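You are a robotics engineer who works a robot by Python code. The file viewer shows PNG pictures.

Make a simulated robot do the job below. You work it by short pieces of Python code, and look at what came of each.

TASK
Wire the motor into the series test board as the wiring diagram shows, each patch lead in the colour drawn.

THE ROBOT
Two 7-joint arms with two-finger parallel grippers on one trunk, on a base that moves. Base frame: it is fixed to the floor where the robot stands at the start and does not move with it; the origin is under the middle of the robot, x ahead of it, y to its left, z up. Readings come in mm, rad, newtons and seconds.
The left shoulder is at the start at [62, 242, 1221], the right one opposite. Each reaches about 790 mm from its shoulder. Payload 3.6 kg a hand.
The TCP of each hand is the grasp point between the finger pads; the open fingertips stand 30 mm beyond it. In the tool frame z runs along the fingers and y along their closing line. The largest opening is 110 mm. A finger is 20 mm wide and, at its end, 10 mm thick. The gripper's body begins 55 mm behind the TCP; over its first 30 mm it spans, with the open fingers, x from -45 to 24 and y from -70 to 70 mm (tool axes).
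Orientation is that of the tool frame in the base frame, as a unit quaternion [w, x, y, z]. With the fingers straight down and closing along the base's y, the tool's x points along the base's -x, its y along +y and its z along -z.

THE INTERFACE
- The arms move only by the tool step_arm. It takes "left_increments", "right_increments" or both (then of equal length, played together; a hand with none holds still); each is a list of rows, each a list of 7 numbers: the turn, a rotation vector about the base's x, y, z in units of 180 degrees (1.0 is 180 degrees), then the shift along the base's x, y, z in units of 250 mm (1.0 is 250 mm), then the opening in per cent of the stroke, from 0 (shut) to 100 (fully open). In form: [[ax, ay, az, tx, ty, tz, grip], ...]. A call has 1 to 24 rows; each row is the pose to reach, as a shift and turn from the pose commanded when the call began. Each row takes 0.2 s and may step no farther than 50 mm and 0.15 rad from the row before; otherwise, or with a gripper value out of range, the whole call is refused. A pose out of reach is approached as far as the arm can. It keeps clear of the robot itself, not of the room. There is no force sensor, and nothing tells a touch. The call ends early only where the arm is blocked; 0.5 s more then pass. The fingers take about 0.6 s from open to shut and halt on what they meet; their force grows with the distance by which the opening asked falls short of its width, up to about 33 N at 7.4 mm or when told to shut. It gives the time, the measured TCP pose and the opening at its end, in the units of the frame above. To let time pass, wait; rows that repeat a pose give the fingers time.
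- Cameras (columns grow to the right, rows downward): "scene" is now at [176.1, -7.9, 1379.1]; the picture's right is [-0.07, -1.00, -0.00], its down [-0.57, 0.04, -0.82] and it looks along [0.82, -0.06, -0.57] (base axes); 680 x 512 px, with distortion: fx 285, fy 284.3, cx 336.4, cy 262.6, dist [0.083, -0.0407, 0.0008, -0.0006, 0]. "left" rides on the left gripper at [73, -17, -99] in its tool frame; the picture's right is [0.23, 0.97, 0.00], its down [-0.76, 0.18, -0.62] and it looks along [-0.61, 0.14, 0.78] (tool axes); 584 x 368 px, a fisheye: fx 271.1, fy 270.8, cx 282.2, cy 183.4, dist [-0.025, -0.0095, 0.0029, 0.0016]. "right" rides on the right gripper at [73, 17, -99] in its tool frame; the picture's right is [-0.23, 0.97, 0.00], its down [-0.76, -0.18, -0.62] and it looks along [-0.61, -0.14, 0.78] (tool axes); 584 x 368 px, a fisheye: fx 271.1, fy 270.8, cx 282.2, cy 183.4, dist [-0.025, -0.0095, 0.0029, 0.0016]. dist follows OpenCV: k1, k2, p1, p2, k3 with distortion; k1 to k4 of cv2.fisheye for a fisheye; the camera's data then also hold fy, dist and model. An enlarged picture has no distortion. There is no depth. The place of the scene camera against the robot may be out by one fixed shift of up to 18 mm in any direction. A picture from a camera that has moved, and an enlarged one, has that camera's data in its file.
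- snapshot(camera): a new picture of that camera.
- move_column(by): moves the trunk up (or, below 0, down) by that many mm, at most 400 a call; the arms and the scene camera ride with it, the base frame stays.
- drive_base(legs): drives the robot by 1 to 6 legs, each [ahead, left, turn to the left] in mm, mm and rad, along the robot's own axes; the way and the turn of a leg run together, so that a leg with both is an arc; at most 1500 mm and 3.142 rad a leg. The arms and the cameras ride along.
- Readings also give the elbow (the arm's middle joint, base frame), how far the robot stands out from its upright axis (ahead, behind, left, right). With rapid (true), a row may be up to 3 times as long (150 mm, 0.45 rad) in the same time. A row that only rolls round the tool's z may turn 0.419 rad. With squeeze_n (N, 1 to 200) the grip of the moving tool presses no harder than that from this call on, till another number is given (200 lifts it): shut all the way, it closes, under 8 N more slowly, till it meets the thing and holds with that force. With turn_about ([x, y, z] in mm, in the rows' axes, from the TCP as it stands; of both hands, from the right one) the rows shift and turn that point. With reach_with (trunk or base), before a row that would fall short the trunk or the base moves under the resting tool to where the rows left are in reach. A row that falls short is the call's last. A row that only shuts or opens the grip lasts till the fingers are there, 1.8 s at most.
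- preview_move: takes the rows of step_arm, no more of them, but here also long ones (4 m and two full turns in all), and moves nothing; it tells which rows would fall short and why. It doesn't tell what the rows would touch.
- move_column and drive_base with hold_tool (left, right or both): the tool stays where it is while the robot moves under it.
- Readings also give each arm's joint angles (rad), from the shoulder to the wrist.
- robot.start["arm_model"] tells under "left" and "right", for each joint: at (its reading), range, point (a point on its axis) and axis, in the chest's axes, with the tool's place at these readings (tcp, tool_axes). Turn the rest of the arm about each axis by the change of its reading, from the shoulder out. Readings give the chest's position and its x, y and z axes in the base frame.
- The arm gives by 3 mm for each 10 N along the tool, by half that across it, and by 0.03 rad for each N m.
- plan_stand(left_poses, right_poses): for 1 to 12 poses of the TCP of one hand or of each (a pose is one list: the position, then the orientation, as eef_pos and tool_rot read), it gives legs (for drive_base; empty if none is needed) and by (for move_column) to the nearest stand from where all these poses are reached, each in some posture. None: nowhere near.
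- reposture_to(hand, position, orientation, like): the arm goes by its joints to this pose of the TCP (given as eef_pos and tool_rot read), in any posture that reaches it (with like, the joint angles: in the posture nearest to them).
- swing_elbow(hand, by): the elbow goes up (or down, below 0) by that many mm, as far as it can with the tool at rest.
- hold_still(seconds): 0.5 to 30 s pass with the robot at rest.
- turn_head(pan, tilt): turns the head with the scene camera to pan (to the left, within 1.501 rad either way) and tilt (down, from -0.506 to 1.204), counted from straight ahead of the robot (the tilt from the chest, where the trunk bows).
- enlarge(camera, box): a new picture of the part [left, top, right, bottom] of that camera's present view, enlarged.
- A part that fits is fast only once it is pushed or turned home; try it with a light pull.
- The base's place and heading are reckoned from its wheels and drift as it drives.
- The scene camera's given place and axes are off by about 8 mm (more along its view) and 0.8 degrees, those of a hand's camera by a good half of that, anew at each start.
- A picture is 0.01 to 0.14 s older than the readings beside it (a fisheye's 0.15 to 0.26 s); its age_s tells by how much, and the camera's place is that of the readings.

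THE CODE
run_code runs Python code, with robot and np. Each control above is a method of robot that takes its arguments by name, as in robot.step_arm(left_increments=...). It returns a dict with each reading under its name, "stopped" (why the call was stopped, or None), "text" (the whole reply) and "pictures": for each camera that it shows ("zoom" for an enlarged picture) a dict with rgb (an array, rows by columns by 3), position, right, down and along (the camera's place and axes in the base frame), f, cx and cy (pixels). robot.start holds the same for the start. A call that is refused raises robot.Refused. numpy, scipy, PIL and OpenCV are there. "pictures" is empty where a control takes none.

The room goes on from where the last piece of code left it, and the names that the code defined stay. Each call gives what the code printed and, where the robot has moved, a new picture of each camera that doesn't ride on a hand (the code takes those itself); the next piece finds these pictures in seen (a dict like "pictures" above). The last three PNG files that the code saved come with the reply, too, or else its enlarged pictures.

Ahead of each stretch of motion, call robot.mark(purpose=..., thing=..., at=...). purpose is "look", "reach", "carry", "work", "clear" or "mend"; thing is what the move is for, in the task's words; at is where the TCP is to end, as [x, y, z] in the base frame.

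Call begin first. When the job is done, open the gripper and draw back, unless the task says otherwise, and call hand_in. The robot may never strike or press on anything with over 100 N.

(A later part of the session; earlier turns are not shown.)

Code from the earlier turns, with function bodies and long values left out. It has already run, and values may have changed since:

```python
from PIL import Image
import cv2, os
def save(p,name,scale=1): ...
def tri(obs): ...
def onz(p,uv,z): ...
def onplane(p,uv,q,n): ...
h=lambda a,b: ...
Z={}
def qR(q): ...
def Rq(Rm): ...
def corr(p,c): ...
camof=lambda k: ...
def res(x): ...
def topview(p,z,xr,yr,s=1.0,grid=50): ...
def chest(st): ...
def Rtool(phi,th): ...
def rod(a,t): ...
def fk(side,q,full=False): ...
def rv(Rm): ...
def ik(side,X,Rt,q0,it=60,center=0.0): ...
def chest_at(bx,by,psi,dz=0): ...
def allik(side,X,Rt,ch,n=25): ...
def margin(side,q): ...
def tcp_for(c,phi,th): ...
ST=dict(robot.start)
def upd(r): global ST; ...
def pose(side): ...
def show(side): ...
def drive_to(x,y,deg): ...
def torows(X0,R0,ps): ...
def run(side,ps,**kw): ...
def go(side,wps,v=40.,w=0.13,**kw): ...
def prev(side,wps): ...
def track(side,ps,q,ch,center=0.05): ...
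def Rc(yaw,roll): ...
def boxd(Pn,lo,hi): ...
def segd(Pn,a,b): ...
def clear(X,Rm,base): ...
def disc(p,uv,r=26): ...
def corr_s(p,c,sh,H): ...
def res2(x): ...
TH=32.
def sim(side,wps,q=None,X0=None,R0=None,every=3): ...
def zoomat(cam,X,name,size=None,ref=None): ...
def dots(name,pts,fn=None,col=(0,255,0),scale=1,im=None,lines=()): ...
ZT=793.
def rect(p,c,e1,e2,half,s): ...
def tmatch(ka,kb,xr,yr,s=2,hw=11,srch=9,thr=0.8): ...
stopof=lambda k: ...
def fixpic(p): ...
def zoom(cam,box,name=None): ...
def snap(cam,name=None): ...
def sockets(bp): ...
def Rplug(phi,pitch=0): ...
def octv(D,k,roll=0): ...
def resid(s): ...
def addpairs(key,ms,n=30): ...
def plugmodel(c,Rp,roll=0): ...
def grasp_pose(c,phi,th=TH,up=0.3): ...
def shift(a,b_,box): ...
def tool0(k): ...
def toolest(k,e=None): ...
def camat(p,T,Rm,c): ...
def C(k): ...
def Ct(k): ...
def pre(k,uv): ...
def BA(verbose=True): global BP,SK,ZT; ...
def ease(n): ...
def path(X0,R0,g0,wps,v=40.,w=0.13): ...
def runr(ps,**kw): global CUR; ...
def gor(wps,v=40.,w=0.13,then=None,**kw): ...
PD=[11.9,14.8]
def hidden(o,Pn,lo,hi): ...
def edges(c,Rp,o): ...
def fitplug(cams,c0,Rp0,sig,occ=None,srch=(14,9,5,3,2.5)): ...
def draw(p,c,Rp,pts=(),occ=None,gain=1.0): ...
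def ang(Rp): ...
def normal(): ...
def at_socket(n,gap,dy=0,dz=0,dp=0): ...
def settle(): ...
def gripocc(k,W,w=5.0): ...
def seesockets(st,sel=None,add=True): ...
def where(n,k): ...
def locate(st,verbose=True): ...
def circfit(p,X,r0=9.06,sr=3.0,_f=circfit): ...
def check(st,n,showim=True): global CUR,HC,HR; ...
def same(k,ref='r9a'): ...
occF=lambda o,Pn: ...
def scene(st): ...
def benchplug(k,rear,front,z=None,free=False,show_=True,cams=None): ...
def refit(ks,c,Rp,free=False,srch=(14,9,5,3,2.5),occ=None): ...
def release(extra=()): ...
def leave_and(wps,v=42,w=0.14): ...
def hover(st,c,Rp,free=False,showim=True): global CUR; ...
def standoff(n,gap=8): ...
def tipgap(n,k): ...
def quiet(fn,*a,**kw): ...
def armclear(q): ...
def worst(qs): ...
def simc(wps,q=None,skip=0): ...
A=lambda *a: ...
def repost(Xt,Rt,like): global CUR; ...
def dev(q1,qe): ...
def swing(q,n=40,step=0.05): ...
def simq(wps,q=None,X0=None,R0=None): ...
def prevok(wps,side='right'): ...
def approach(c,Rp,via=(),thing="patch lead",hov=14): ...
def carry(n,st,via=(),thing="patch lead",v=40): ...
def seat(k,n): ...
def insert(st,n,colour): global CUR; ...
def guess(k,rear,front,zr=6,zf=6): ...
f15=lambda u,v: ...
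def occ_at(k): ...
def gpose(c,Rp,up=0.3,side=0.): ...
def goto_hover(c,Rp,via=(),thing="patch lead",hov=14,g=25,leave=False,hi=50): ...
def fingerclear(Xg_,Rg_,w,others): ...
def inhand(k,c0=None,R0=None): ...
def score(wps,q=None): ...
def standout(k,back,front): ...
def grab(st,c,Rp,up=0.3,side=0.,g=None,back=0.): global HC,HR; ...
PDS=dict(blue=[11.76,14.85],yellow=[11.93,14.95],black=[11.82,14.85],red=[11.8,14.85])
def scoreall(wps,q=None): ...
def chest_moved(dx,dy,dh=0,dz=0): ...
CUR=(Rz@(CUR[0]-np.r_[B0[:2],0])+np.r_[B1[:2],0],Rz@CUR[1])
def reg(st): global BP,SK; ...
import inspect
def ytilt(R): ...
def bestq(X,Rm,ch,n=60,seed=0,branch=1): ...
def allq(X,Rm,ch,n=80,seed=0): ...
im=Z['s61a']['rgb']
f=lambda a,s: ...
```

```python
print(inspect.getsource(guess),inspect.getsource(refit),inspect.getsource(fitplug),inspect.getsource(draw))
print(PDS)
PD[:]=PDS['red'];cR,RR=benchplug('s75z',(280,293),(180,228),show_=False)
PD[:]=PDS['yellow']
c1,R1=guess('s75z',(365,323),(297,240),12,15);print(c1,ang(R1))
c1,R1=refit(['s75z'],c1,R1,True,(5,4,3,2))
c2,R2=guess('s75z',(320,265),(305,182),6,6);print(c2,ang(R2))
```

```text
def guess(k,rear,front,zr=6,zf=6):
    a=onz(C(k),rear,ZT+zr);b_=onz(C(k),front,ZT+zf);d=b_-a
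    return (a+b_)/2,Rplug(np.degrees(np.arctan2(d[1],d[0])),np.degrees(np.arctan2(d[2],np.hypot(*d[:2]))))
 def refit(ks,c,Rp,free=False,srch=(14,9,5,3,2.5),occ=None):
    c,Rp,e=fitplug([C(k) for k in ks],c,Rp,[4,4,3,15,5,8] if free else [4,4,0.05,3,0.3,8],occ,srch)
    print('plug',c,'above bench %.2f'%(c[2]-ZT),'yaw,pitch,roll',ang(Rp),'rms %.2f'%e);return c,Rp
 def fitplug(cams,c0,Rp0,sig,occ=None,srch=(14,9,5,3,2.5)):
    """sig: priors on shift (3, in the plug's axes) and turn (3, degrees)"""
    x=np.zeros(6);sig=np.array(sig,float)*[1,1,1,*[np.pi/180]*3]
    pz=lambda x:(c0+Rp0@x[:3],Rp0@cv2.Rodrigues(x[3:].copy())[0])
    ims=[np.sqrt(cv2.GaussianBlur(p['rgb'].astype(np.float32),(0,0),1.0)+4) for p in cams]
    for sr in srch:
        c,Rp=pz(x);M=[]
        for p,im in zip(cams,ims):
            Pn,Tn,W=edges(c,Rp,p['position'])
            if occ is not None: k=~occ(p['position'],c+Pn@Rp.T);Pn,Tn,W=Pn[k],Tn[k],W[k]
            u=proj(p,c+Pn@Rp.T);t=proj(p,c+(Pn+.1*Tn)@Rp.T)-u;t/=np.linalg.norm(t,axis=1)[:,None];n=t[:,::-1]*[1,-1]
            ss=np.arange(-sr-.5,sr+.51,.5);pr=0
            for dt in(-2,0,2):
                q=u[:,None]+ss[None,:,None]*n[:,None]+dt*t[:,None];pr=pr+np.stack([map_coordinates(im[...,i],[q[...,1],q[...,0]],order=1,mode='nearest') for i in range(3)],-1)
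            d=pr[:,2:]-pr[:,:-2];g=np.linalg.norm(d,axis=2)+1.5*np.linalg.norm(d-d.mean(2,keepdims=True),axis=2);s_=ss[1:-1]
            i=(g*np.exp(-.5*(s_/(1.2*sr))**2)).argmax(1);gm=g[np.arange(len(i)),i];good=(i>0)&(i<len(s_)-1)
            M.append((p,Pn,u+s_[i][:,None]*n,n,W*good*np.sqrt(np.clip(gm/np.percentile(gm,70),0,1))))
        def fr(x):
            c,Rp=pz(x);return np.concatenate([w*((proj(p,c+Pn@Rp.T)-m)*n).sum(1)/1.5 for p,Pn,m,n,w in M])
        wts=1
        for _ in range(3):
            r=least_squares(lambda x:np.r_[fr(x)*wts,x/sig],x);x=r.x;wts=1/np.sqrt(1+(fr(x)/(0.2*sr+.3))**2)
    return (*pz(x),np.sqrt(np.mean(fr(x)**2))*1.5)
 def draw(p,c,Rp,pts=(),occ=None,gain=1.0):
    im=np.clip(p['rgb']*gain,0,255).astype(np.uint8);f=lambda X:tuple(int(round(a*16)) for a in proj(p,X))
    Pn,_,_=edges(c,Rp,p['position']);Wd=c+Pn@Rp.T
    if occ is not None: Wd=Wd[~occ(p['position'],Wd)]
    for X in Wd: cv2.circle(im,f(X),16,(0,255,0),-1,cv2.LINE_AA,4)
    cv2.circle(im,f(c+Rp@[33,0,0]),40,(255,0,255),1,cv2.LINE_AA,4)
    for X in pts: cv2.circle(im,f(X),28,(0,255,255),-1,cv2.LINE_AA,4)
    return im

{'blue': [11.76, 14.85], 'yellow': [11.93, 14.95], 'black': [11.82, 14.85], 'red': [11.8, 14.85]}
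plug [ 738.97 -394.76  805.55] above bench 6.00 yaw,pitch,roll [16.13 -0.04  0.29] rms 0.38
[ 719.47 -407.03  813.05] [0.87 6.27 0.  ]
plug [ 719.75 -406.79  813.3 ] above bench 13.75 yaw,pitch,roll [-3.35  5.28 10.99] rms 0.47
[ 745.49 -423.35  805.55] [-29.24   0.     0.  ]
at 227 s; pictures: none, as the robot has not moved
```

```python
def occ1(o,Pn):
    return hidden(R1.T@(o-c1),(Pn-c1)@R1,[-22,-6,-6],[15,6,6])
c2,R2=refit(['s75z'],c2,R2,False,(8,5,3,2),occ=occ1)
im=draw(C('s75z'),c1,R1,gain=1.4);p=dict(C('s75z'));p['rgb']=im;im=draw(p,c2,R2,occ=occ1);p['rgb']=im;im=draw(p,cR,RR)
Image.fromarray(cv2.resize(im[100:420,100:500],None,fx=2.5,fy=2.5,interpolation=cv2.INTER_CUBIC)).save('a.png')
for back in (0,2,4):
 for up in (0.3,1.5):
  for w in (12,16,20,26):
    Xg_,Rg_=gpose(c1-back*R1[:,0],R1,up);print(back,up,w,'red',fingerclear(Xg_,Rg_,w,[(cR,RR)]),'y2',fingerclear(Xg_,Rg_,w,[(c2,R2)]))
```

```text
plug [ 746.65 -423.27  805.55] above bench 6.00 yaw,pitch,roll [-31.25  -0.01   0.48] rms 0.22
0 0.3 12 red [np.float64(3.8), np.float64(11.8)] y2 [np.float64(16.2), np.float64(9.7)]
0 0.3 16 red [np.float64(3.8), np.float64(13.3)] y2 [np.float64(17.7), np.float64(9.7)]
0 0.3 20 red [np.float64(3.8), np.float64(15.0)] y2 [np.float64(19.3), np.float64(9.7)]
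0 0.3 26 red [np.float64(4.5), np.float64(17.5)] y2 [np.float64(21.6), np.float64(10.2)]
0 1.5 12 red [np.float64(4.7), np.float64(12.5)] y2 [np.float64(16.8), np.float64(10.7)]
0 1.5 16 red [np.float64(4.7), np.float64(14.0)] y2 [np.float64(18.3), np.float64(10.7)]
0 1.5 20 red [np.float64(4.7), np.float64(15.5)] y2 [np.float64(19.8), np.float64(10.7)]
0 1.5 26 red [np.float64(5.4), np.float64(18.0)] y2 [np.float64(22.2), np.float64(11.1)]
2 0.3 12 red [np.float64(4.8), np.float64(12.6)] y2 [np.float64(17.2), np.float64(10.9)]
2 0.3 16 red [np.float64(4.8), np.float64(14.0)] y2 [np.float64(18.6), np.float64(10.9)]
2 0.3 20 red [np.float64(4.8), np.float64(15.6)] y2 [np.float64(20.1), np.float64(10.9)]
2 0.3 26 red [np.float64(5.4), np.float64(18.1)] y2 [np.float64(22.4), np.float64(11.2)]
2 1.5 12 red [np.float64(5.8), np.float64(13.3)] y2 [np.float64(17.7), np.float64(11.8)]
2 1.5 16 red [np.float64(5.8), np.float64(14.7)] y2 [np.float64(19.1), np.float64(11.8)]
2 1.5 20 red [np.float64(5.8), np.float64(16.2)] y2 [np.float64(20.6), np.float64(11.8)]
2 1.5 26 red [np.float64(6.3), np.float64(18.6)] y2 [np.float64(23.0), np.float64(12.1)]
4 0.3 12 red [np.float64(5.9), np.float64(13.4)] y2 [np.float64(18.3), np.float64(12.2)]
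4 0.3 16 red [np.float64(5.9), np.float64(14.8)] y2 [np.float64(19.6), np.float64(12.2)]
4 0.3 20 red [np.float64(5.9), np.float64(16.2)] y2 [np.float64(21.1), np.float64(12.2)]
4 0.3 26 red [np.float64(6.4), np.float64(18.6)] y2 [np.float64(23.4), np.float64(12.5)]
4 1.5 12 red [np.float64(6.8), np.float64(14.1)] y2 [np.float64(18.8), np.float64(13.0)]
4 1.5 16 red [np.float64(6.8), np.float64(15.4)] y2 [np.float64(20.1), np.float64(13.0)]
4 1.5 20 red [np.float64(6.8), np.float64(16.9)] y2 [np.float64(21.5), np.float64(13.0)]
4 1.5 26 red [np.float64(7.3), np.float64(19.2)] y2 [np.float64(23.8), np.float64(13.3)]
at 227 s; pictures: a.png
```

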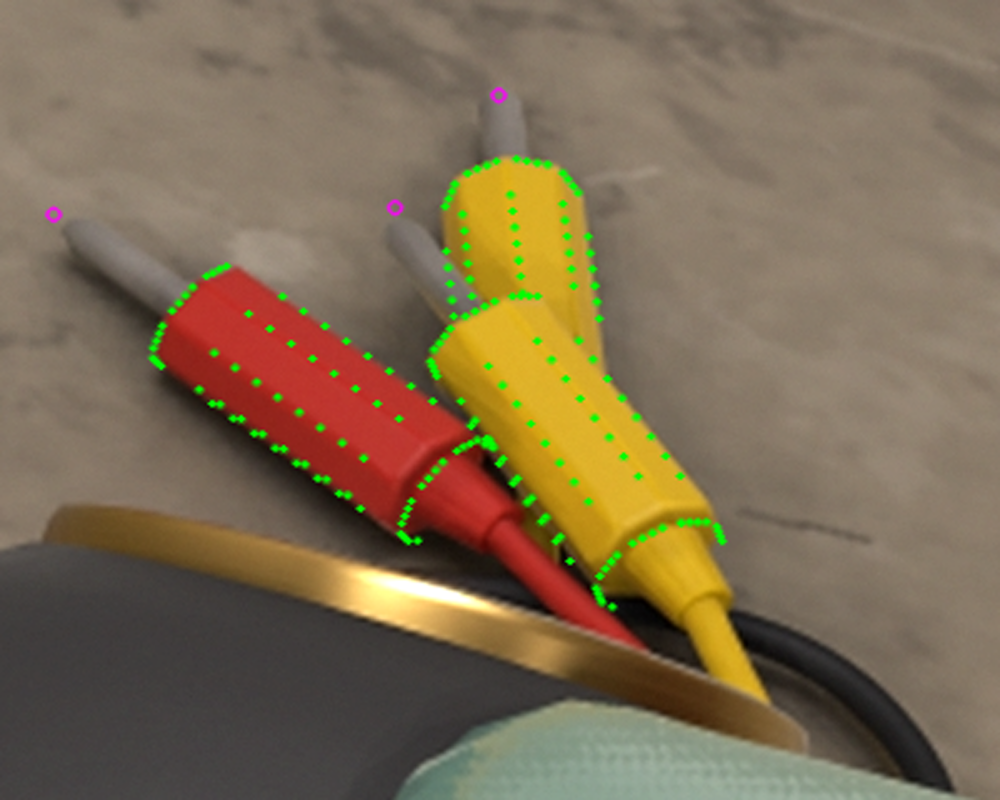

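```python
PD[:]=PDS['black']
# s61a was taken at another base stand? compare camera places
print(Z['s61a']['position'],Z['s75z']['position'])
k1,K1=benchplug('s61a',(248,424),(250,457));k2,K2=benchplug('s61a',(261,393),(262,426))
im=draw(C('s61a'),k1,K1,gain=1.6);p=dict(C('s61a'));p['rgb']=im;im=draw(p,k2,K2)
Image.fromarray(cv2.resize(im[370:500,200:320],None,fx=6,fy=6,interpolation=cv2.INTER_CUBIC)).save('a.png')
print('K2 in K1 frame',K1.T@(k2-k1))
for back in (0,-3,-6):
  for w in (12,14,16,20,26,34):
    Xg_,Rg_=gpose(k1-back*K1[:,0],K1,0.3);print(back,w,fingerclear(Xg_,Rg_,w,[(k2,K2)]))
for px in [(205,400),(225,435),(243,468),(257,495),(262,512)]: print(K1.T@(onz(C('s61a'),px,ZT+2)-k1))
```

```text
[ 324.1   91.  1364.4] [ 264.1  111.8 1363.9]
plug [ 597.8  -204.89  805.55] above bench 6.00 yaw,pitch,roll [149.83  -0.02   0.5 ] rms 0.44
plug [ 618.64 -227.2   805.55] above bench 6.00 yaw,pitch,roll [149.3    0.03   0.17] rms 0.40
K2 in K1 frame [-29.23   8.82  -0.09]
0 12 [np.float64(0.0), np.float64(8.7)]
0 14 [np.float64(0.0), np.float64(9.7)]
0 16 [np.float64(0.0), np.float64(10.7)]
0 20 [np.float64(0.0), np.float64(12.7)]
0 26 [np.float64(0.9), np.float64(15.7)]
0 34 [np.float64(2.5), np.float64(19.7)]
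-3 12 [np.float64(0.0), np.float64(9.4)]
-3 14 [np.float64(0.0), np.float64(10.3)]
-3 16 [np.float64(0.0), np.float64(11.2)]
-3 20 [np.float64(1.4), np.float64(13.1)]
-3 26 [np.float64(2.4), np.float64(16.1)]
-3 34 [np.float64(4.1), np.float64(20.0)]
-6 12 [np.float64(0.0), np.float64(10.6)]
-6 14 [np.float64(0.0), np.float64(11.4)]
-6 16 [np.float64(0.0), np.float64(12.3)]
-6 20 [np.float64(1.4), np.float64(14.0)]
-6 26 [np.float64(4.4), np.float64(16.8)]
-6 34 [np.float64(6.4), np.float64(20.6)]
[-31.08 -30.77  -3.74]
[ -3.84 -15.84  -3.86]
[20.32 -3.26 -3.97]
[39.11  5.98 -4.04]
[51.12  9.07 -4.07]
at 227 s; pictures: a.png
```

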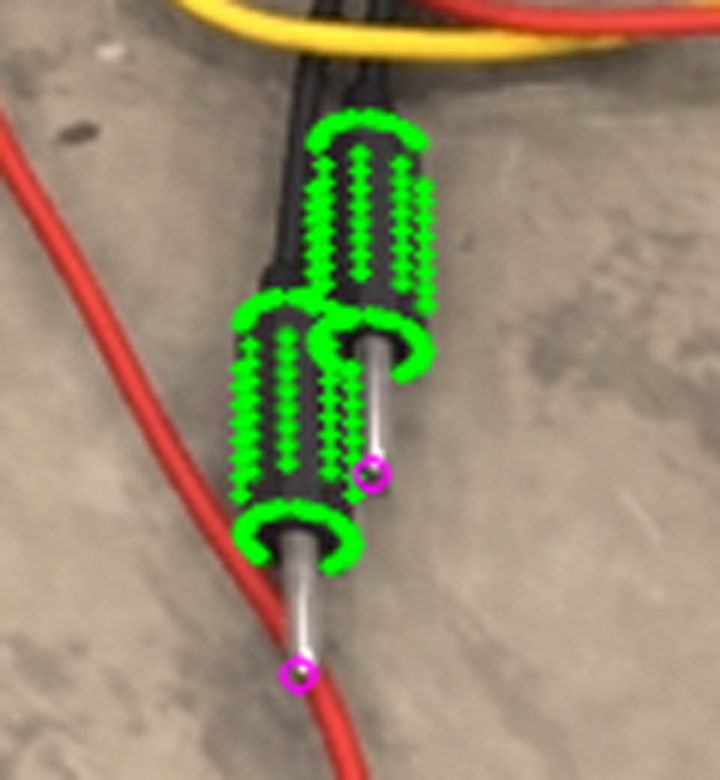

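```python
PD[:]=PDS['yellow']
ok=goto_hover(c1,R1,via=[(A(700,20,925),Rtool(4,TH),25),(A(690,-300,915),Rtool(0,TH+3),23)],thing='second yellow patch lead',leave=True,g=22)
print(ok)
if ok: c,Rp=hover(76,c1,R1,free=True)
```

```text
rows 18 ok True margin 0.45 end [0.44, 1.67, -1.31, 1.36, 0.19, 0.01, 1.81] {'board': 67, 'bench': 21, 'rwall': 146, 'bwall': 232, 'card': 309, 'T': 318}
every row is in reach
right t 231.6 tcp [ 702.9 -406.3  851.7] yaw -3.0 tilt 37.3 roll -0.1 w 24.9 q [0.43, 1.68, -1.3, 1.36, 0.33, 0.02, 1.67] elbow [402.6, -358.6, 1221.7] chest [141.2, 130.4, 1219.3]
   reading - aim [ 1.29 -0.57  0.23] [-0.06 -0.06  0.3 ]
True
  tool - aim [ 1.43  0.08 -0.01] [-0.13 -0.12  0.13]
plug [ 719.05 -406.94  813.4 ] above bench 13.85 yaw,pitch,roll [-5.5  -0.67 10.84] rms 0.38 moved [-0.7  -0.15  0.1 ]
at 232 s; pictures: scene, a.png
```

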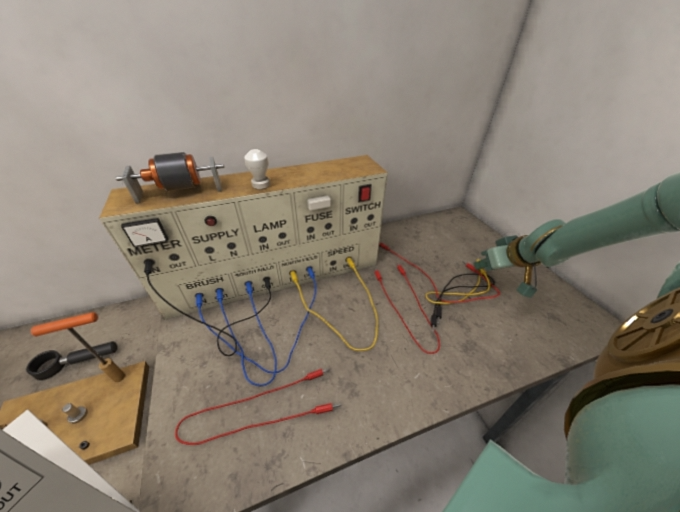

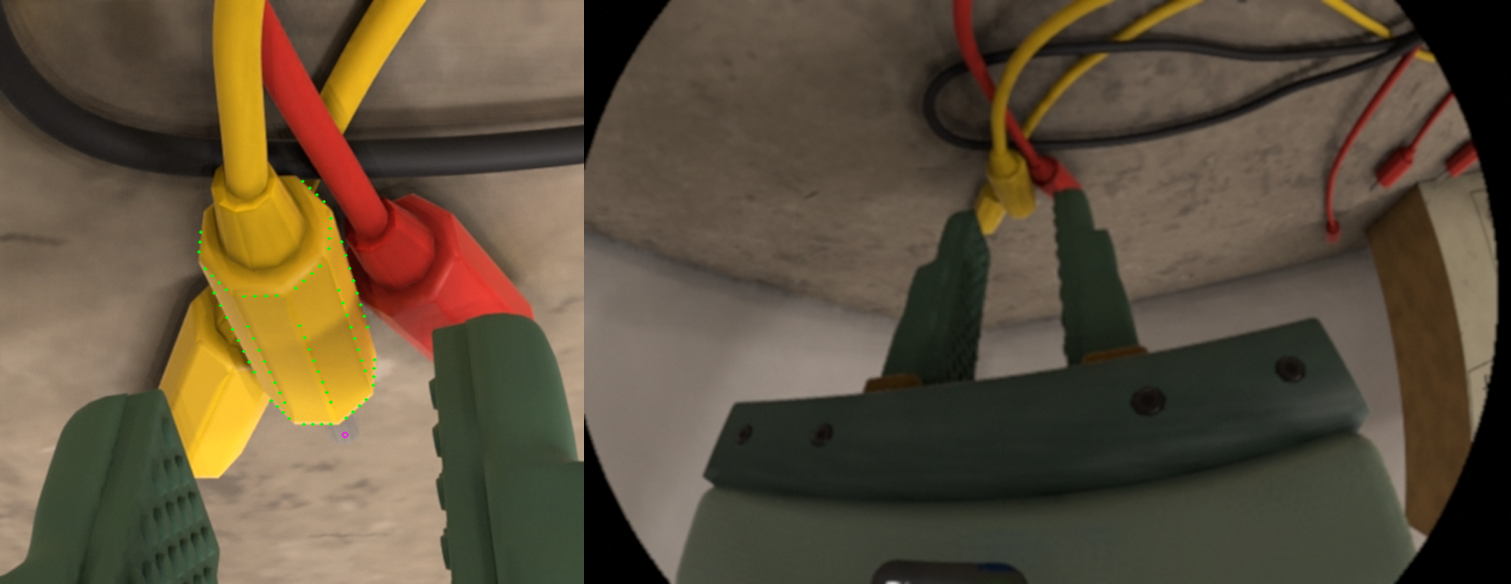

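```python
scene(76);zoom('scene',[395,240,515,345],'s76z');
c,Rp=refit(['s75z','r76a'],c,Rp,True,(5,3,2.5))
print(toolest('r76')[0],CUR[0])
im=Z['s76z']['rgb'];Image.fromarray(np.clip(cv2.resize(im,None,fx=1.6,fy=1.6,interpolation=cv2.INTER_CUBIC)*1.4,0,255).astype(np.uint8)).save('a.png')
Image.fromarray(np.hstack([draw(C('r76a'),c,Rp,gain=1.3)[:513],draw(C('s75z'),c,Rp,gain=1.3)])).save('b.png')
```

```text
plug [ 720.31 -407.23  812.74] above bench 13.19 yaw,pitch,roll [-5.4   0.05 11.8 ] rms 0.49
[ 703.03 -405.65  851.46] [ 703.03 -405.65  851.46]
at 232 s; pictures: a.png, b.png
```

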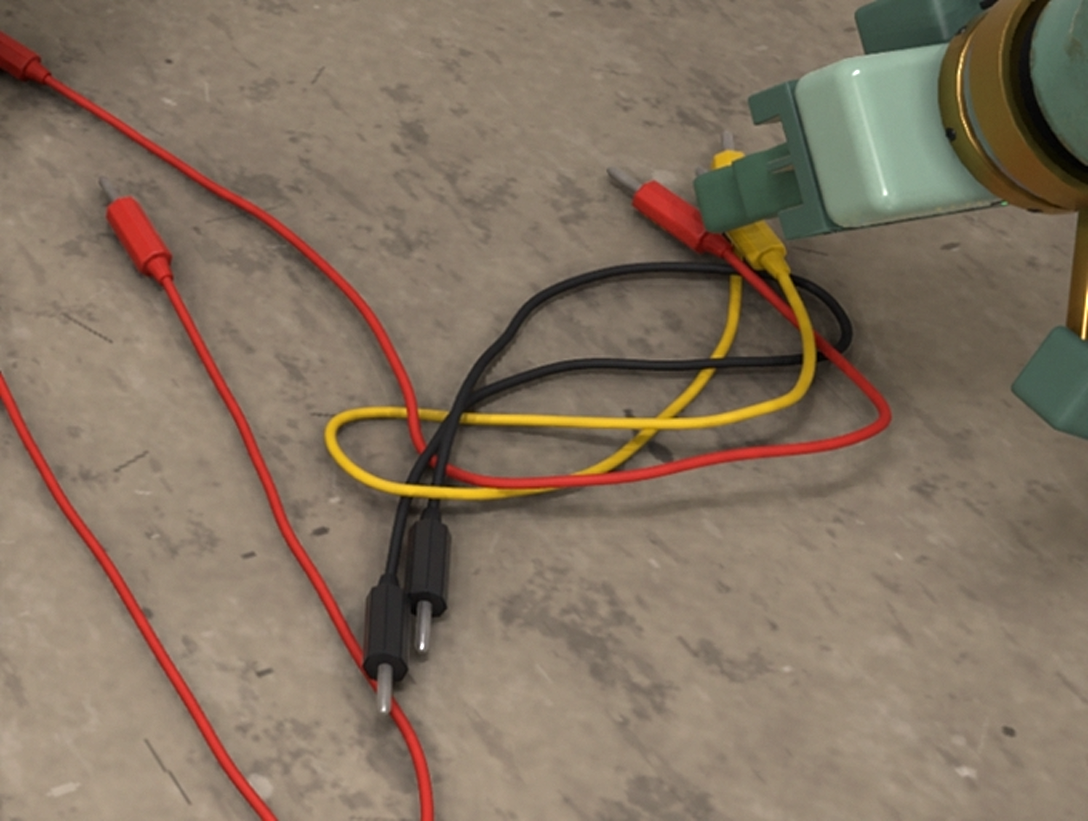

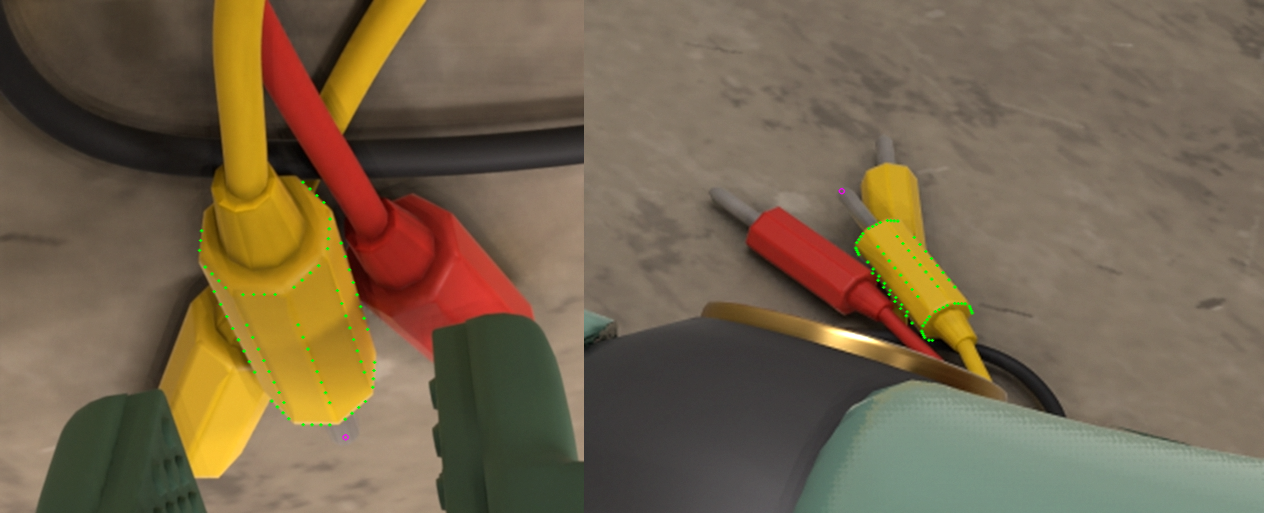

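```python
Xg_,Rg_=gpose(c,Rp,0.3);print(fingerclear(Xg_,Rg_,24,[(cR,RR),(c2,R2)]),fingerclear(Xg_,Rg_,11,[(cR,RR),(c2,R2)]))
for px in [(440/1.6,430/1.6),(330/1.6,430/1.6),(650/1.6,425/1.6),(385/1.6,630/1.6)]: print(onz(C('s76z'),px,ZT+3).round())
qg=simq([(Xg_,Rg_,22)])[0][-1];print(qg.round(2))
up=[(Xg_+[0,0,40],Rg_,0),(A(680,-350,960),Rtool(-5,36),0),(A(665,-290,1150),Rtool(-5,45),0),(A(660,-270,1330),Rtool(-5,60),0),(A(660,-270,1480),Rtool(-5,72),0)]
qt=sim('right',up,q=qg,every=2)
dn=[(A(650,-200,1380),Rtool(0,62),0),(A(630,-100,1250),Rtool(0,50),0),(A(690,-40,980),Rtool(4,35),0)]+standoff('PI')
print();sim('right',dn,q=qt,every=2)
```

```text
[np.float64(2.8), np.float64(8.7)] [np.float64(2.6), np.float64(8.2)]
[ 671. -260.  803.]
[ 681. -226.  803.]
[ 655. -328.  803.]
[ 604. -202.  803.]
[-0.64  1.73 -0.38  1.29  0.27  0.07  1.9 ]
[ 704. -406.  858.] [-0.4, 1.78, -0.62, 1.34, 0.29, 0.08, 1.89] True [ 437. -338. 1248.]
[ 691. -374.  924.] [0.06, 1.96, -0.99, 1.65, 0.4, -0.05, 1.87] True [ 411. -339. 1312.]
[ 677. -340.  992.] [0.23, 2.15, -1.06, 1.9, 0.44, -0.15, 1.92] True [ 380. -328. 1367.]
[ 672. -316. 1066.] [0.28, 2.36, -1.02, 2.04, 0.51, -0.14, 1.94] True [ 350. -301. 1421.]
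[ 666. -293. 1140.] [0.33, 2.56, -0.96, 2.13, 1.03, -0.09, 1.5] True [ 313. -266. 1464.]
[ 663. -283. 1217.] [0.73, 2.5, -0.85, 2.14, 1.69, -0.51, 0.95] True [ 244. -315. 1422.]
[ 661. -274. 1295.] [0.94, 2.43, -0.69, 2.1, 1.81, -0.81, 0.95] True [ 224. -340. 1386.]
[ 660. -270. 1373.] [1.02, 2.33, -0.49, 1.99, 1.88, -1.05, 0.97] True [ 234. -354. 1366.]
[ 660. -270. 1451.] [0.97, 2.25, -0.24, 1.84, 1.92, -1.21, 0.95] True [ 258. -356. 1365.]
[ 660. -270. 1480.] [0.93, 2.19, -0.12, 1.77, 1.92, -1.29, 0.96] True [ 275. -357. 1362.]

[ 658. -256. 1461.] [0.95, 2.17, -0.13, 1.84, 1.92, -1.33, 1.01] True [ 278. -361. 1354.]
[ 652. -211. 1396.] [1.01, 2.12, -0.21, 2.04, 1.92, -1.4, 1.15] True [ 285. -367. 1338.]
[ 643. -163. 1332.] [0.95, 2.09, -0.23, 2.22, 1.89, -1.43, 1.37] True [ 298. -366. 1339.]
[ 633. -115. 1270.] [0.75, 2.06, -0.14, 2.37, 1.83, -1.47, 1.62] True [ 328. -356. 1348.]
[ 642.  -88. 1198.] [0.52, 1.95, -0.1, 2.43, 1.67, -1.48, 1.78] True [ 373. -349. 1332.]
[ 658.  -72. 1122.] [0.15, 1.81, 0.04, 2.41, 1.47, -1.48, 1.84] True [ 418. -341. 1294.]
[ 675.  -55. 1046.] [-0.37, 1.89, 0.26, 2.31, 1.24, -1.28, 1.92] True [ 457. -312. 1297.]
[692. -38. 970.] [-0.75, 2.05, 0.38, 2.16, 1.05, -1.06, 2.02] True [ 502. -266. 1295.]
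[709. -25. 893.] [-1.04, 2.23, 0.42, 1.95, 0.88, -0.87, 2.17] True [ 542. -211. 1272.]
[742. -21. 879.] [-1.09, 2.34, 0.38, 1.79, 0.89, -0.71, 2.14] True [ 555. -180. 1271.]
[755. -20. 877.] [-1.1, 2.37, 0.37, 1.73, 0.91, -0.66, 2.12] True [ 558. -170. 1271.]
at 232 s; pictures: none, as the robot has not moved
```

```python
ch=chest(ST)
rng=np.random.default_rng(1);res=[]
import time;t0=time.time()
while time.time()-t0<25:
    p1=A(rng.uniform(580,700),rng.uniform(-330,-60),rng.uniform(1200,1300));p2=A(rng.uniform(600,720),rng.uniform(-250,60),rng.uniform(960,1100))
    w=[(p1,Rtool(rng.uniform(-30,40),rng.uniform(40,70)),0),(p2,Rtool(rng.uniform(-20,40),rng.uniform(30,60)),0)]+standoff('PI')
    m,q=scoreall(w,qt);res.append((m,q,w))
res.sort(key=lambda a:-min(a[0],0.2)-0.3*margin('right',a[1]))
print(len(res))
for m,q,w in res[:8]: print(m,q.round(2).tolist(),[(a[0].round().tolist(),np.round(np.degrees([np.arctan2(a[1][1,2],a[1][0,2]),np.arccos(-a[1][2,2])])).tolist()) for a in w[:2]])
ql,ok=ik('right',ch[1].T@(Xg_-ch[0]),ch[1].T@Rg_,[-0.18,0.87,0.56,1.23,1.31,-1.11,0.08]);print(ql.round(2),ok)
qt2=sim('right',up,q=ql,every=3);print();sim('right',dn,q=qt2,every=3)
```

```text
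143
0.38 [1.4, 1.1, -1.78, 1.73, 1.04, -1.1, 1.67] [([666.0, -223.0, 1229.0], [37.0, 63.0]), ([716.0, -168.0, 1060.0], [23.0, 52.0])]
0.44 [1.39, 1.1, -1.76, 1.73, 1.04, -1.1, 1.67] [([670.0, -210.0, 1221.0], [40.0, 48.0]), ([709.0, -245.0, 1002.0], [31.0, 48.0])]
0.27 [1.39, 1.1, -1.76, 1.73, 1.04, -1.1, 1.67] [([675.0, -324.0, 1204.0], [31.0, 67.0]), ([662.0, -72.0, 1045.0], [39.0, 40.0])]
0.23 [0.54, 0.88, -0.55, 1.73, 0.97, -1.51, 1.32] [([683.0, -94.0, 1220.0], [-24.0, 42.0]), ([718.0, -79.0, 986.0], [18.0, 49.0])]
0.29 [0.55, 0.9, -0.57, 1.73, 0.97, -1.5, 1.33] [([689.0, -126.0, 1218.0], [-5.0, 46.0]), ([699.0, -157.0, 1049.0], [-9.0, 32.0])]
0.23 [1.35, 1.11, -1.7, 1.73, 1.04, -1.12, 1.65] [([631.0, -323.0, 1217.0], [-12.0, 62.0]), ([690.0, -224.0, 1004.0], [2.0, 33.0])]
0.24 [1.33, 1.11, -1.68, 1.73, 1.04, -1.13, 1.65] [([594.0, -272.0, 1239.0], [4.0, 50.0]), ([706.0, -146.0, 1025.0], [27.0, 32.0])]
0.23 [0.58, 0.92, -0.63, 1.73, 0.98, -1.47, 1.36] [([692.0, -86.0, 1271.0], [25.0, 55.0]), ([681.0, -27.0, 1040.0], [-6.0, 33.0])]
[-0.26  0.86  0.63  1.29  1.27 -1.13  0.21] True
[ 704. -406.  862.] [-0.3, 0.89, 0.68, 1.35, 1.3, -1.19, 0.26] True [ 323. -331. 1041.]
[ 681. -351.  958.] [-0.49, 0.85, 0.91, 1.81, 1.33, -1.44, 0.61] True [ 286. -344. 1052.]
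[ 671. -316. 1069.] [-0.52, 0.92, 1.12, 2.05, 1.49, -1.71, 0.87] True [ 297. -357. 1076.]
[ 664. -287. 1180.] [-0.5, 1.09, 1.33, 2.14, 1.71, -1.95, 1.11] True [ 330. -368. 1116.]
[ 661. -274. 1296.] [-0.44, 1.29, 1.5, 2.1, 1.84, -2.09, 1.24] True [ 369. -369. 1166.]
[ 660. -270. 1412.] [-0.34, 1.52, 1.6, 1.92, 1.86, -2.16, 1.24] True [ 403. -359. 1231.]
[ 660. -270. 1480.] [-0.28, 1.67, 1.61, 1.77, 1.82, -2.13, 1.17] True [ 415. -347. 1272.]

[ 652. -211. 1396.] [-0.32, 1.57, 1.52, 2.03, 1.98, -2.19, 1.41] True [ 409. -355. 1241.]
[ 638. -139. 1301.] [-0.41, 1.54, 1.38, 2.3, 2.03, -2.2, 1.73] True [ 411. -355. 1231.]
[ 642.  -88. 1198.] [-0.56, 1.57, 1.16, 2.43, 1.8, -1.99, 1.85] True [ 420. -350. 1230.]
[ 667.  -63. 1084.] [-0.7, 1.65, 0.84, 2.37, 1.41, -1.61, 1.83] True [ 439. -338. 1234.]
[692. -38. 970.] [-0.88, 1.95, 0.56, 2.16, 1.09, -1.16, 1.95] True [ 496. -283. 1266.]
[725. -22. 883.] [-1.08, 2.28, 0.42, 1.87, 0.88, -0.8, 2.15] True [ 549. -198. 1268.]
[755. -20. 877.] [-1.11, 2.37, 0.37, 1.73, 0.91, -0.66, 2.11] True [ 558. -170. 1270.]
at 232 s; pictures: none, as the robot has not moved
```

```python
print(grab(77,c,Rp,up=0.3,back=0.5))
```

```text
grip 10.8 reading - aim [-0.58 -0.02  0.92] None
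in hand [-0.14  0.03 30.73] yaw,pitch,roll [0.3  0.93 3.42] rms 0.60 tip [-28.4    0.2   47.76]
True
at 234 s; pictures: scene, a.png
```

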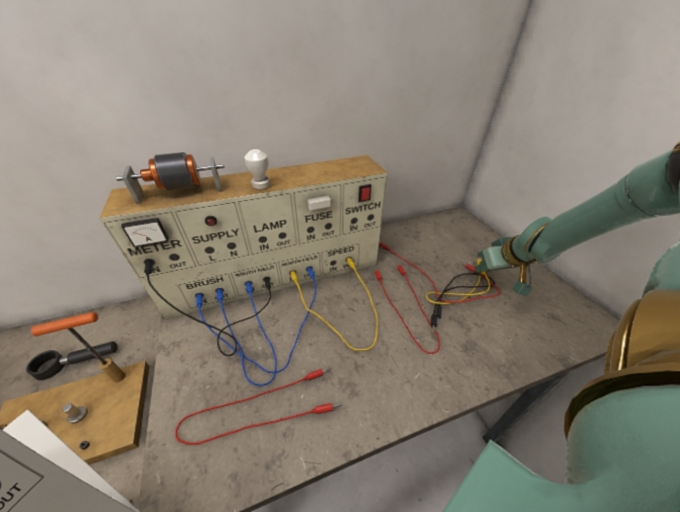

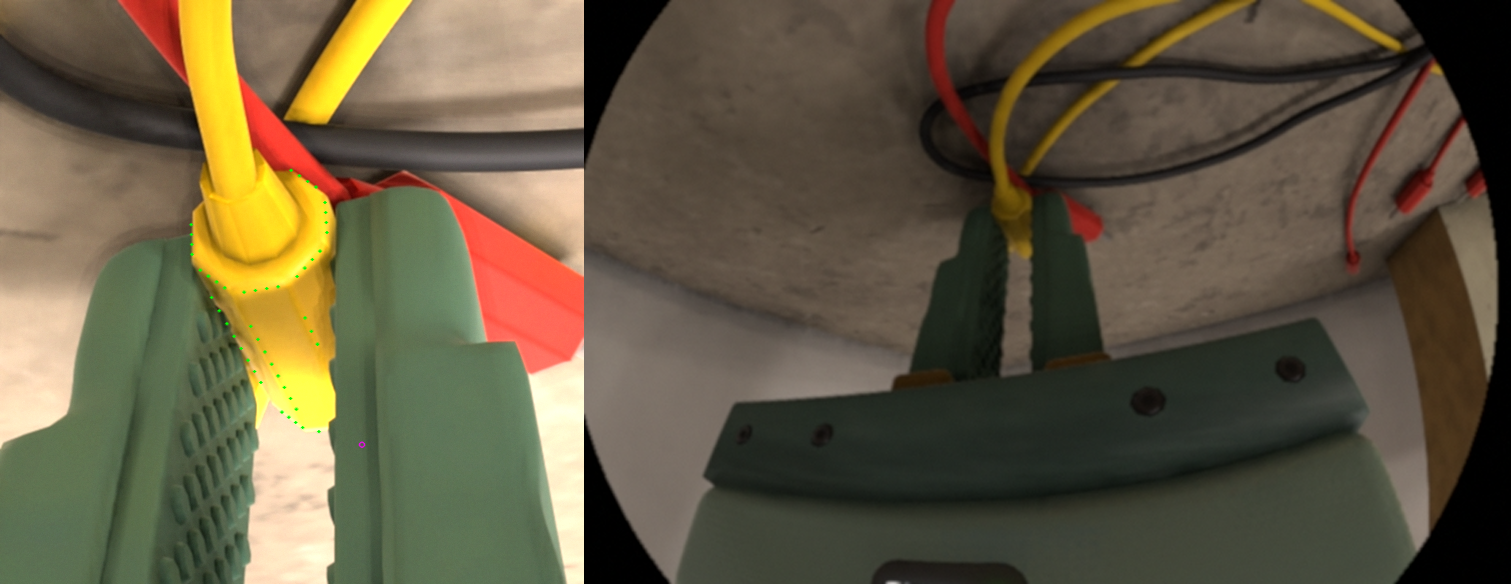

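```python
X,Rm=CUR
up=[(X+[0,0,40],Rm,0,22),(A(670,-350,960),Rtool(-5,36),0),(A(650,-290,1150),Rtool(-5,45),0),(A(645,-275,1260),Rtool(-5,54),0)]
simc(up,skip=2)
if prevok(up):
    robot.mark(purpose='carry',thing='second yellow patch lead',at=standoff('PI')[-1][0].round().tolist())
    gor(up,v=34,w=0.14);settle();scene(78);zoom('scene',[370,130,570,370],'s78z');save(Z['s78z'],'a.png',2)
```

```text
rows 14 ok True margin 0.03 end [1.04, 2.4, -0.78, 2.18, 1.76, -0.88, 0.99] {'board': 193, 'bench': 71, 'rwall': 163, 'bwall': 285, 'card': 569, 'T': 679}
every row is in reach
right t 237.9 tcp [ 644.3 -275.1 1260.3] yaw -5.0 tilt 54.0 roll -0.0 w 10.9 q [0.87, 2.53, -0.79, 2.18, 1.78, -0.64, 0.92] elbow [208.3, -321.4, 1410.2] chest [141.6, 129.2, 1221.6]
   reading - aim [-0.7 -0.1  0.3] [-0.01  0.05 -0.03]
at 239 s; pictures: scene, a.png
```

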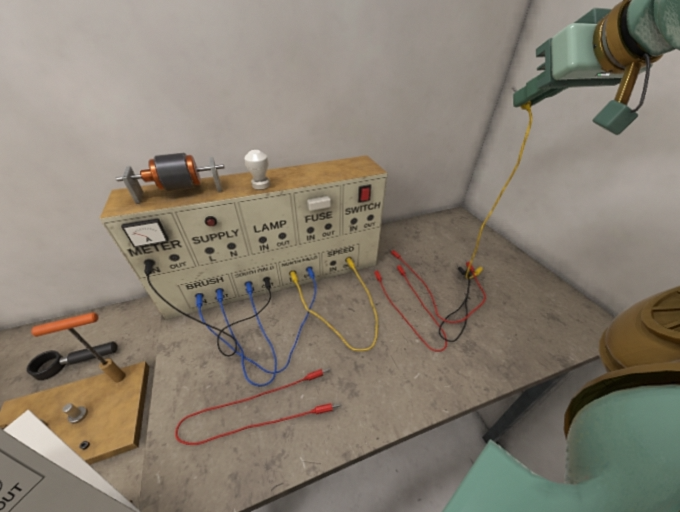

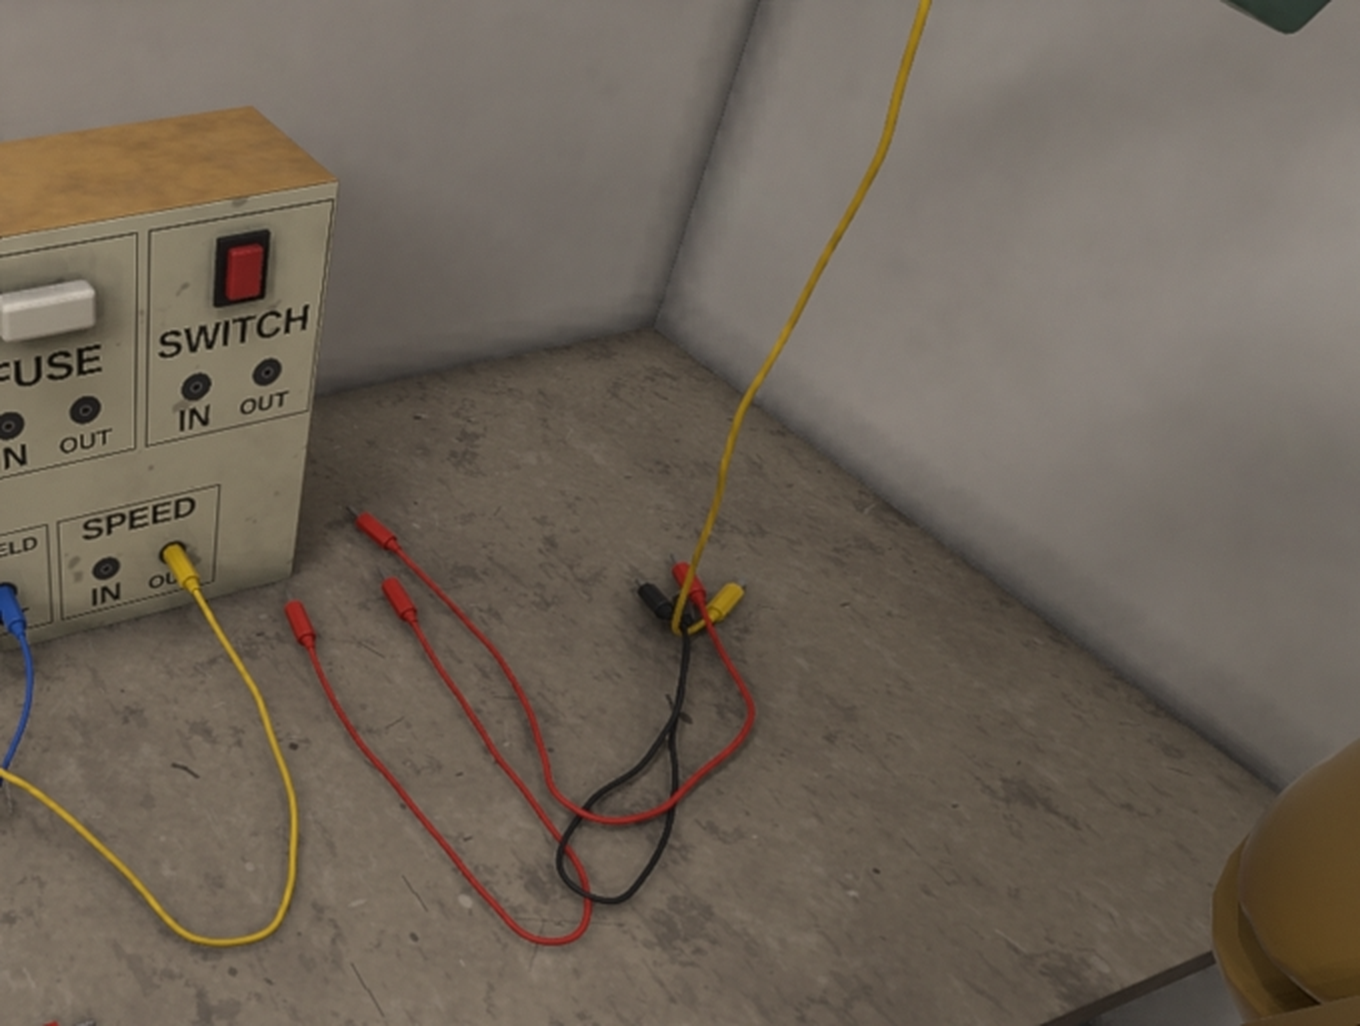

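```python
zoom('scene',[445,250,495,295],'s78y');save(Z['s78y'],'a.png')
snap('right','r78');save(Z['r78'],'b.png',2)
```

```text
at 239 s; pictures: a.png, b.png
```

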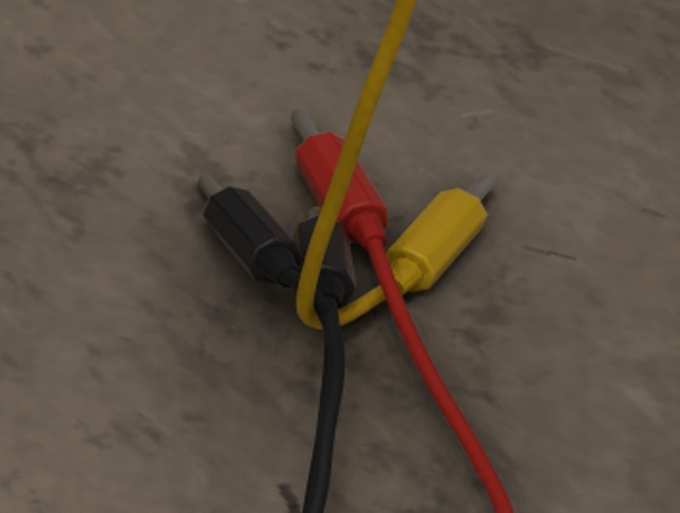

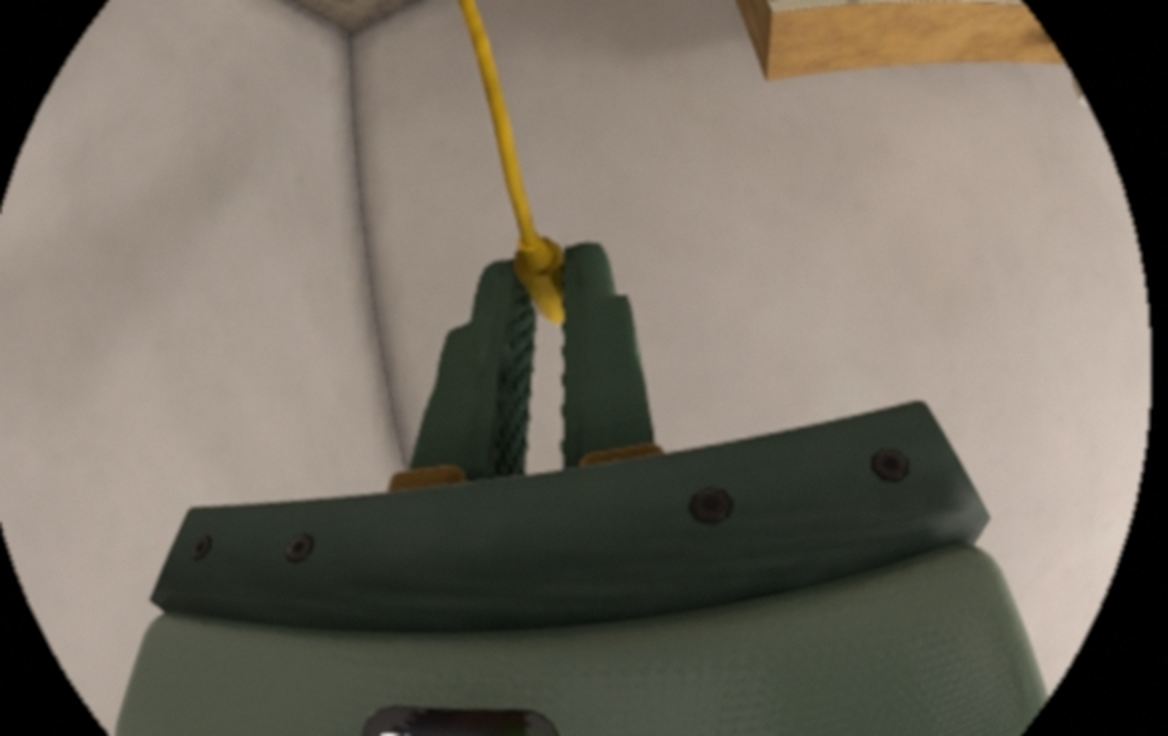

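```python
print(onz(C('s78y'),(320,320),ZT+8),onz(C('s78y'),(440,240),ZT+6))
up=[(A(672,-340,1330),Rtool(-8,60),0),(A(680,-365,1440),Rtool(-10,68),0)]
simc(up)
if prevok(up):
    gor(up,v=26,w=0.14);settle();scene(79);zoom('scene',[370,130,570,370],'s79z');save(Z['s79z'],'a.png',2)
```

```text
[ 703.94 -359.9   807.55] [ 722.08 -406.27  805.55]
rows 7 ok True margin 0.12 end [1.03, 2.18, -0.37, 1.62, 1.91, -1.22, 0.75] {'board': 257, 'bench': 451, 'rwall': 199, 'bwall': 289, 'card': 585, 'T': 723}
every row is in reach
right t 240.9 tcp [ 680.1 -366.3 1440.1] yaw -10.0 tilt 67.8 roll -0.2 w 10.9 q [0.95, 2.28, -0.42, 1.6, 1.99, -1.08, 0.68] elbow [255.4, -355.7, 1370.7] chest [141.4, 130.2, 1219.2]
   reading - aim [ 0.1 -1.3  0.1] [-0.18  0.28  0.04]
at 242 s; pictures: scene, a.png
```

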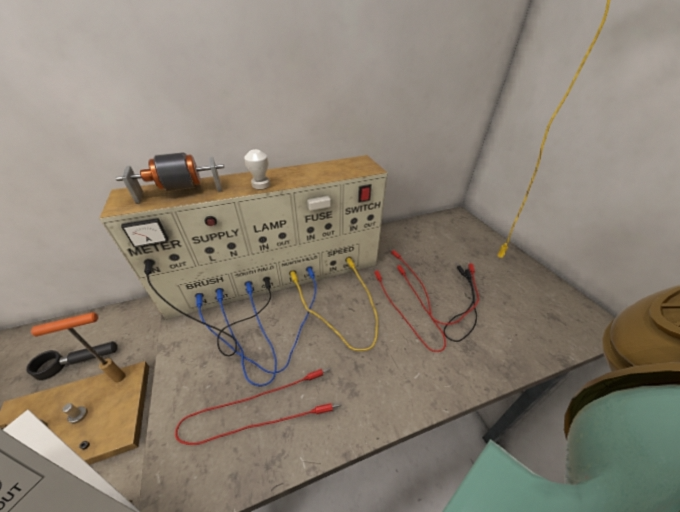

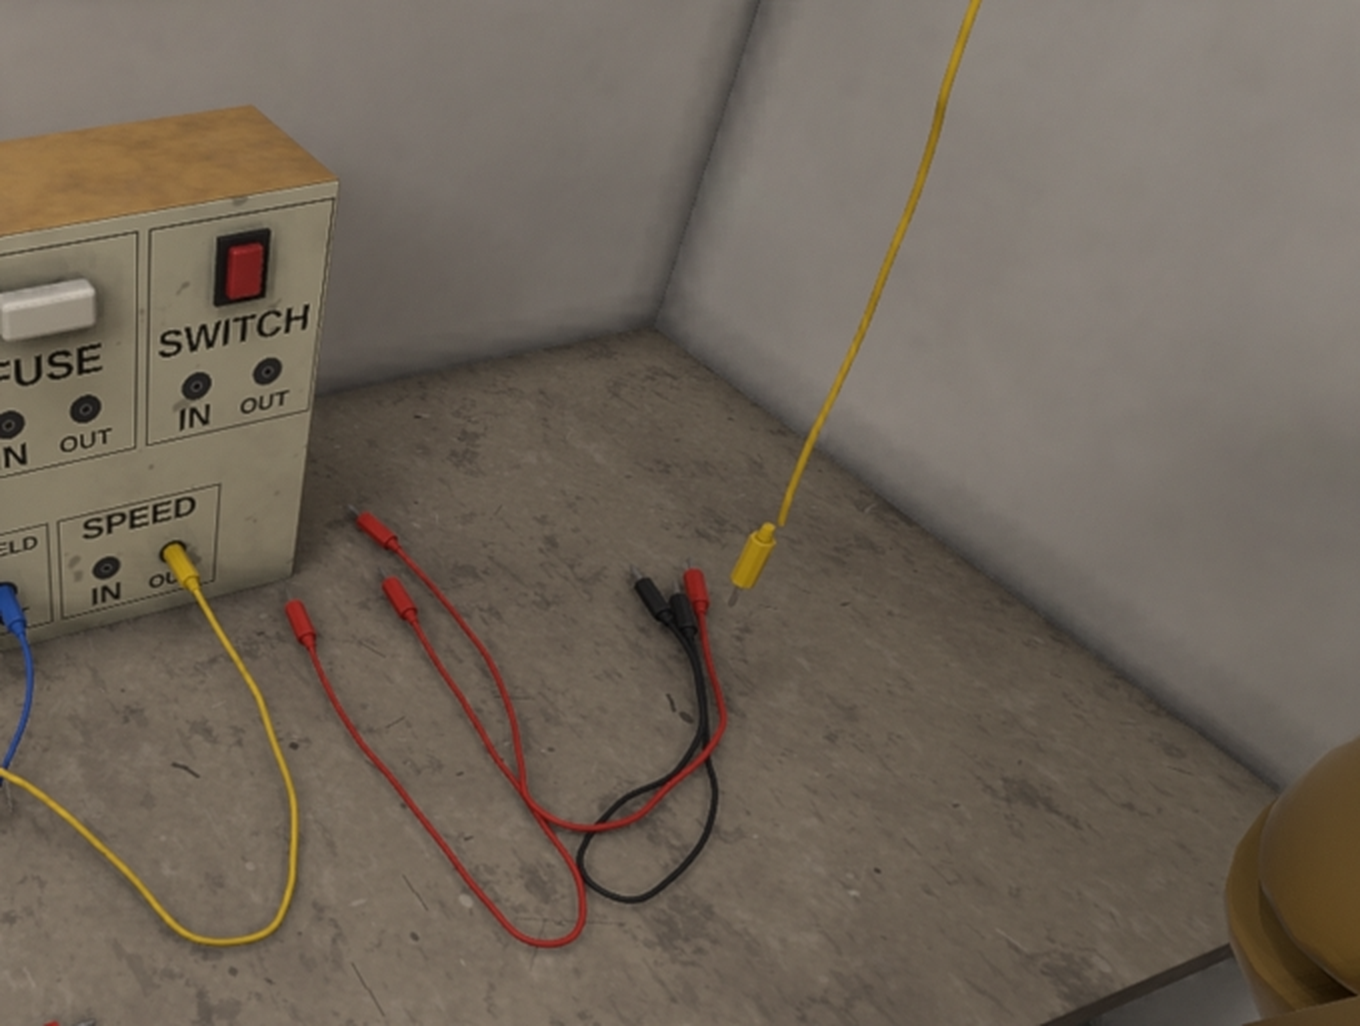

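```python
zoom('scene',[440,245,500,290],'s79y')
for px in [(320,318),(378,325),(362,350),(345,340),(350,315),(372,295),(305,300)]: print(px,onz(C('s79'),px,ZT+2).round())
ch=chest(ST)
head=[(A(685,-200,1440),Rtool(5,66),0),(A(690,-30,1410),Rtool(20,62),0),(A(680,-20,1350),Rtool(22,58),0,22),(A(645,-50,1275),Rtool(20,52),0,26)]
m,qh=scoreall(head);print(m,qh.round(2))
rng=np.random.default_rng(1);res=[];t0=time.time()
while time.time()-t0<20:
    p1=A(rng.uniform(630,700),rng.uniform(-140,-30),rng.uniform(1130,1200));p2=A(rng.uniform(670,720),rng.uniform(-140,0),rng.uniform(960,1040))
    w=[(p1,Rtool(rng.uniform(0,30),rng.uniform(35,55)),0),(p2,Rtool(rng.uniform(0,25),rng.uniform(30,45)),0)]+standoff('PI')
    m,q=scoreall(w,qh);res.append((m,q,w))
res.sort(key=lambda a:-min(a[0],0.2)-0.3*margin('right',a[1]))
print(len(res),np.mean([margin('right',a[1])>0.3 for a in res]))
def shw(w): return [(a[0].round().tolist(),np.round(np.degrees([np.arctan2(a[1][1,2],a[1][0,2]),np.arccos(-a[1][2,2])])).tolist()) for a in w]
for m,q,w in res[:6]: print(m,q.round(2).tolist(),shw(w[:2]))
```

```text
(320, 318) [680.  52. 802.]
(378, 325) [625. -74. 802.]
(362, 350) [574. -16. 802.]
(345, 340) [607.  12. 802.]
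(350, 315) [670. -19. 802.]
(372, 295) [716. -93. 802.]
(305, 300) [745.  76. 802.]
0.21 [ 0.53  1.88  0.13  2.3   1.86 -1.38  1.31]
281 0.7722419928825622
0.22 [0.5, 0.83, -0.47, 1.72, 0.97, -1.56, 1.28] [([695.0, -61.0, 1146.0], [7.0, 36.0]), ([693.0, -92.0, 969.0], [24.0, 34.0])]
0.22 [0.51, 0.83, -0.47, 1.72, 0.97, -1.56, 1.28] [([655.0, -81.0, 1194.0], [14.0, 37.0]), ([695.0, -81.0, 1013.0], [9.0, 32.0])]
0.23 [0.52, 0.85, -0.5, 1.72, 0.98, -1.54, 1.3] [([676.0, -93.0, 1191.0], [16.0, 39.0]), ([702.0, -27.0, 987.0], [25.0, 34.0])]
0.2 [0.53, 0.86, -0.52, 1.72, 0.98, -1.53, 1.3] [([690.0, -92.0, 1130.0], [6.0, 41.0]), ([681.0, -34.0, 973.0], [15.0, 43.0])]
0.22 [0.54, 0.87, -0.53, 1.72, 0.99, -1.53, 1.31] [([695.0, -85.0, 1198.0], [1.0, 45.0]), ([708.0, -104.0, 968.0], [19.0, 32.0])]
0.21 [0.54, 0.87, -0.54, 1.72, 0.99, -1.52, 1.31] [([686.0, -118.0, 1198.0], [2.0, 47.0]), ([688.0, -47.0, 1008.0], [1.0, 37.0])]
at 244 s; pictures: 687_zoom.png
```

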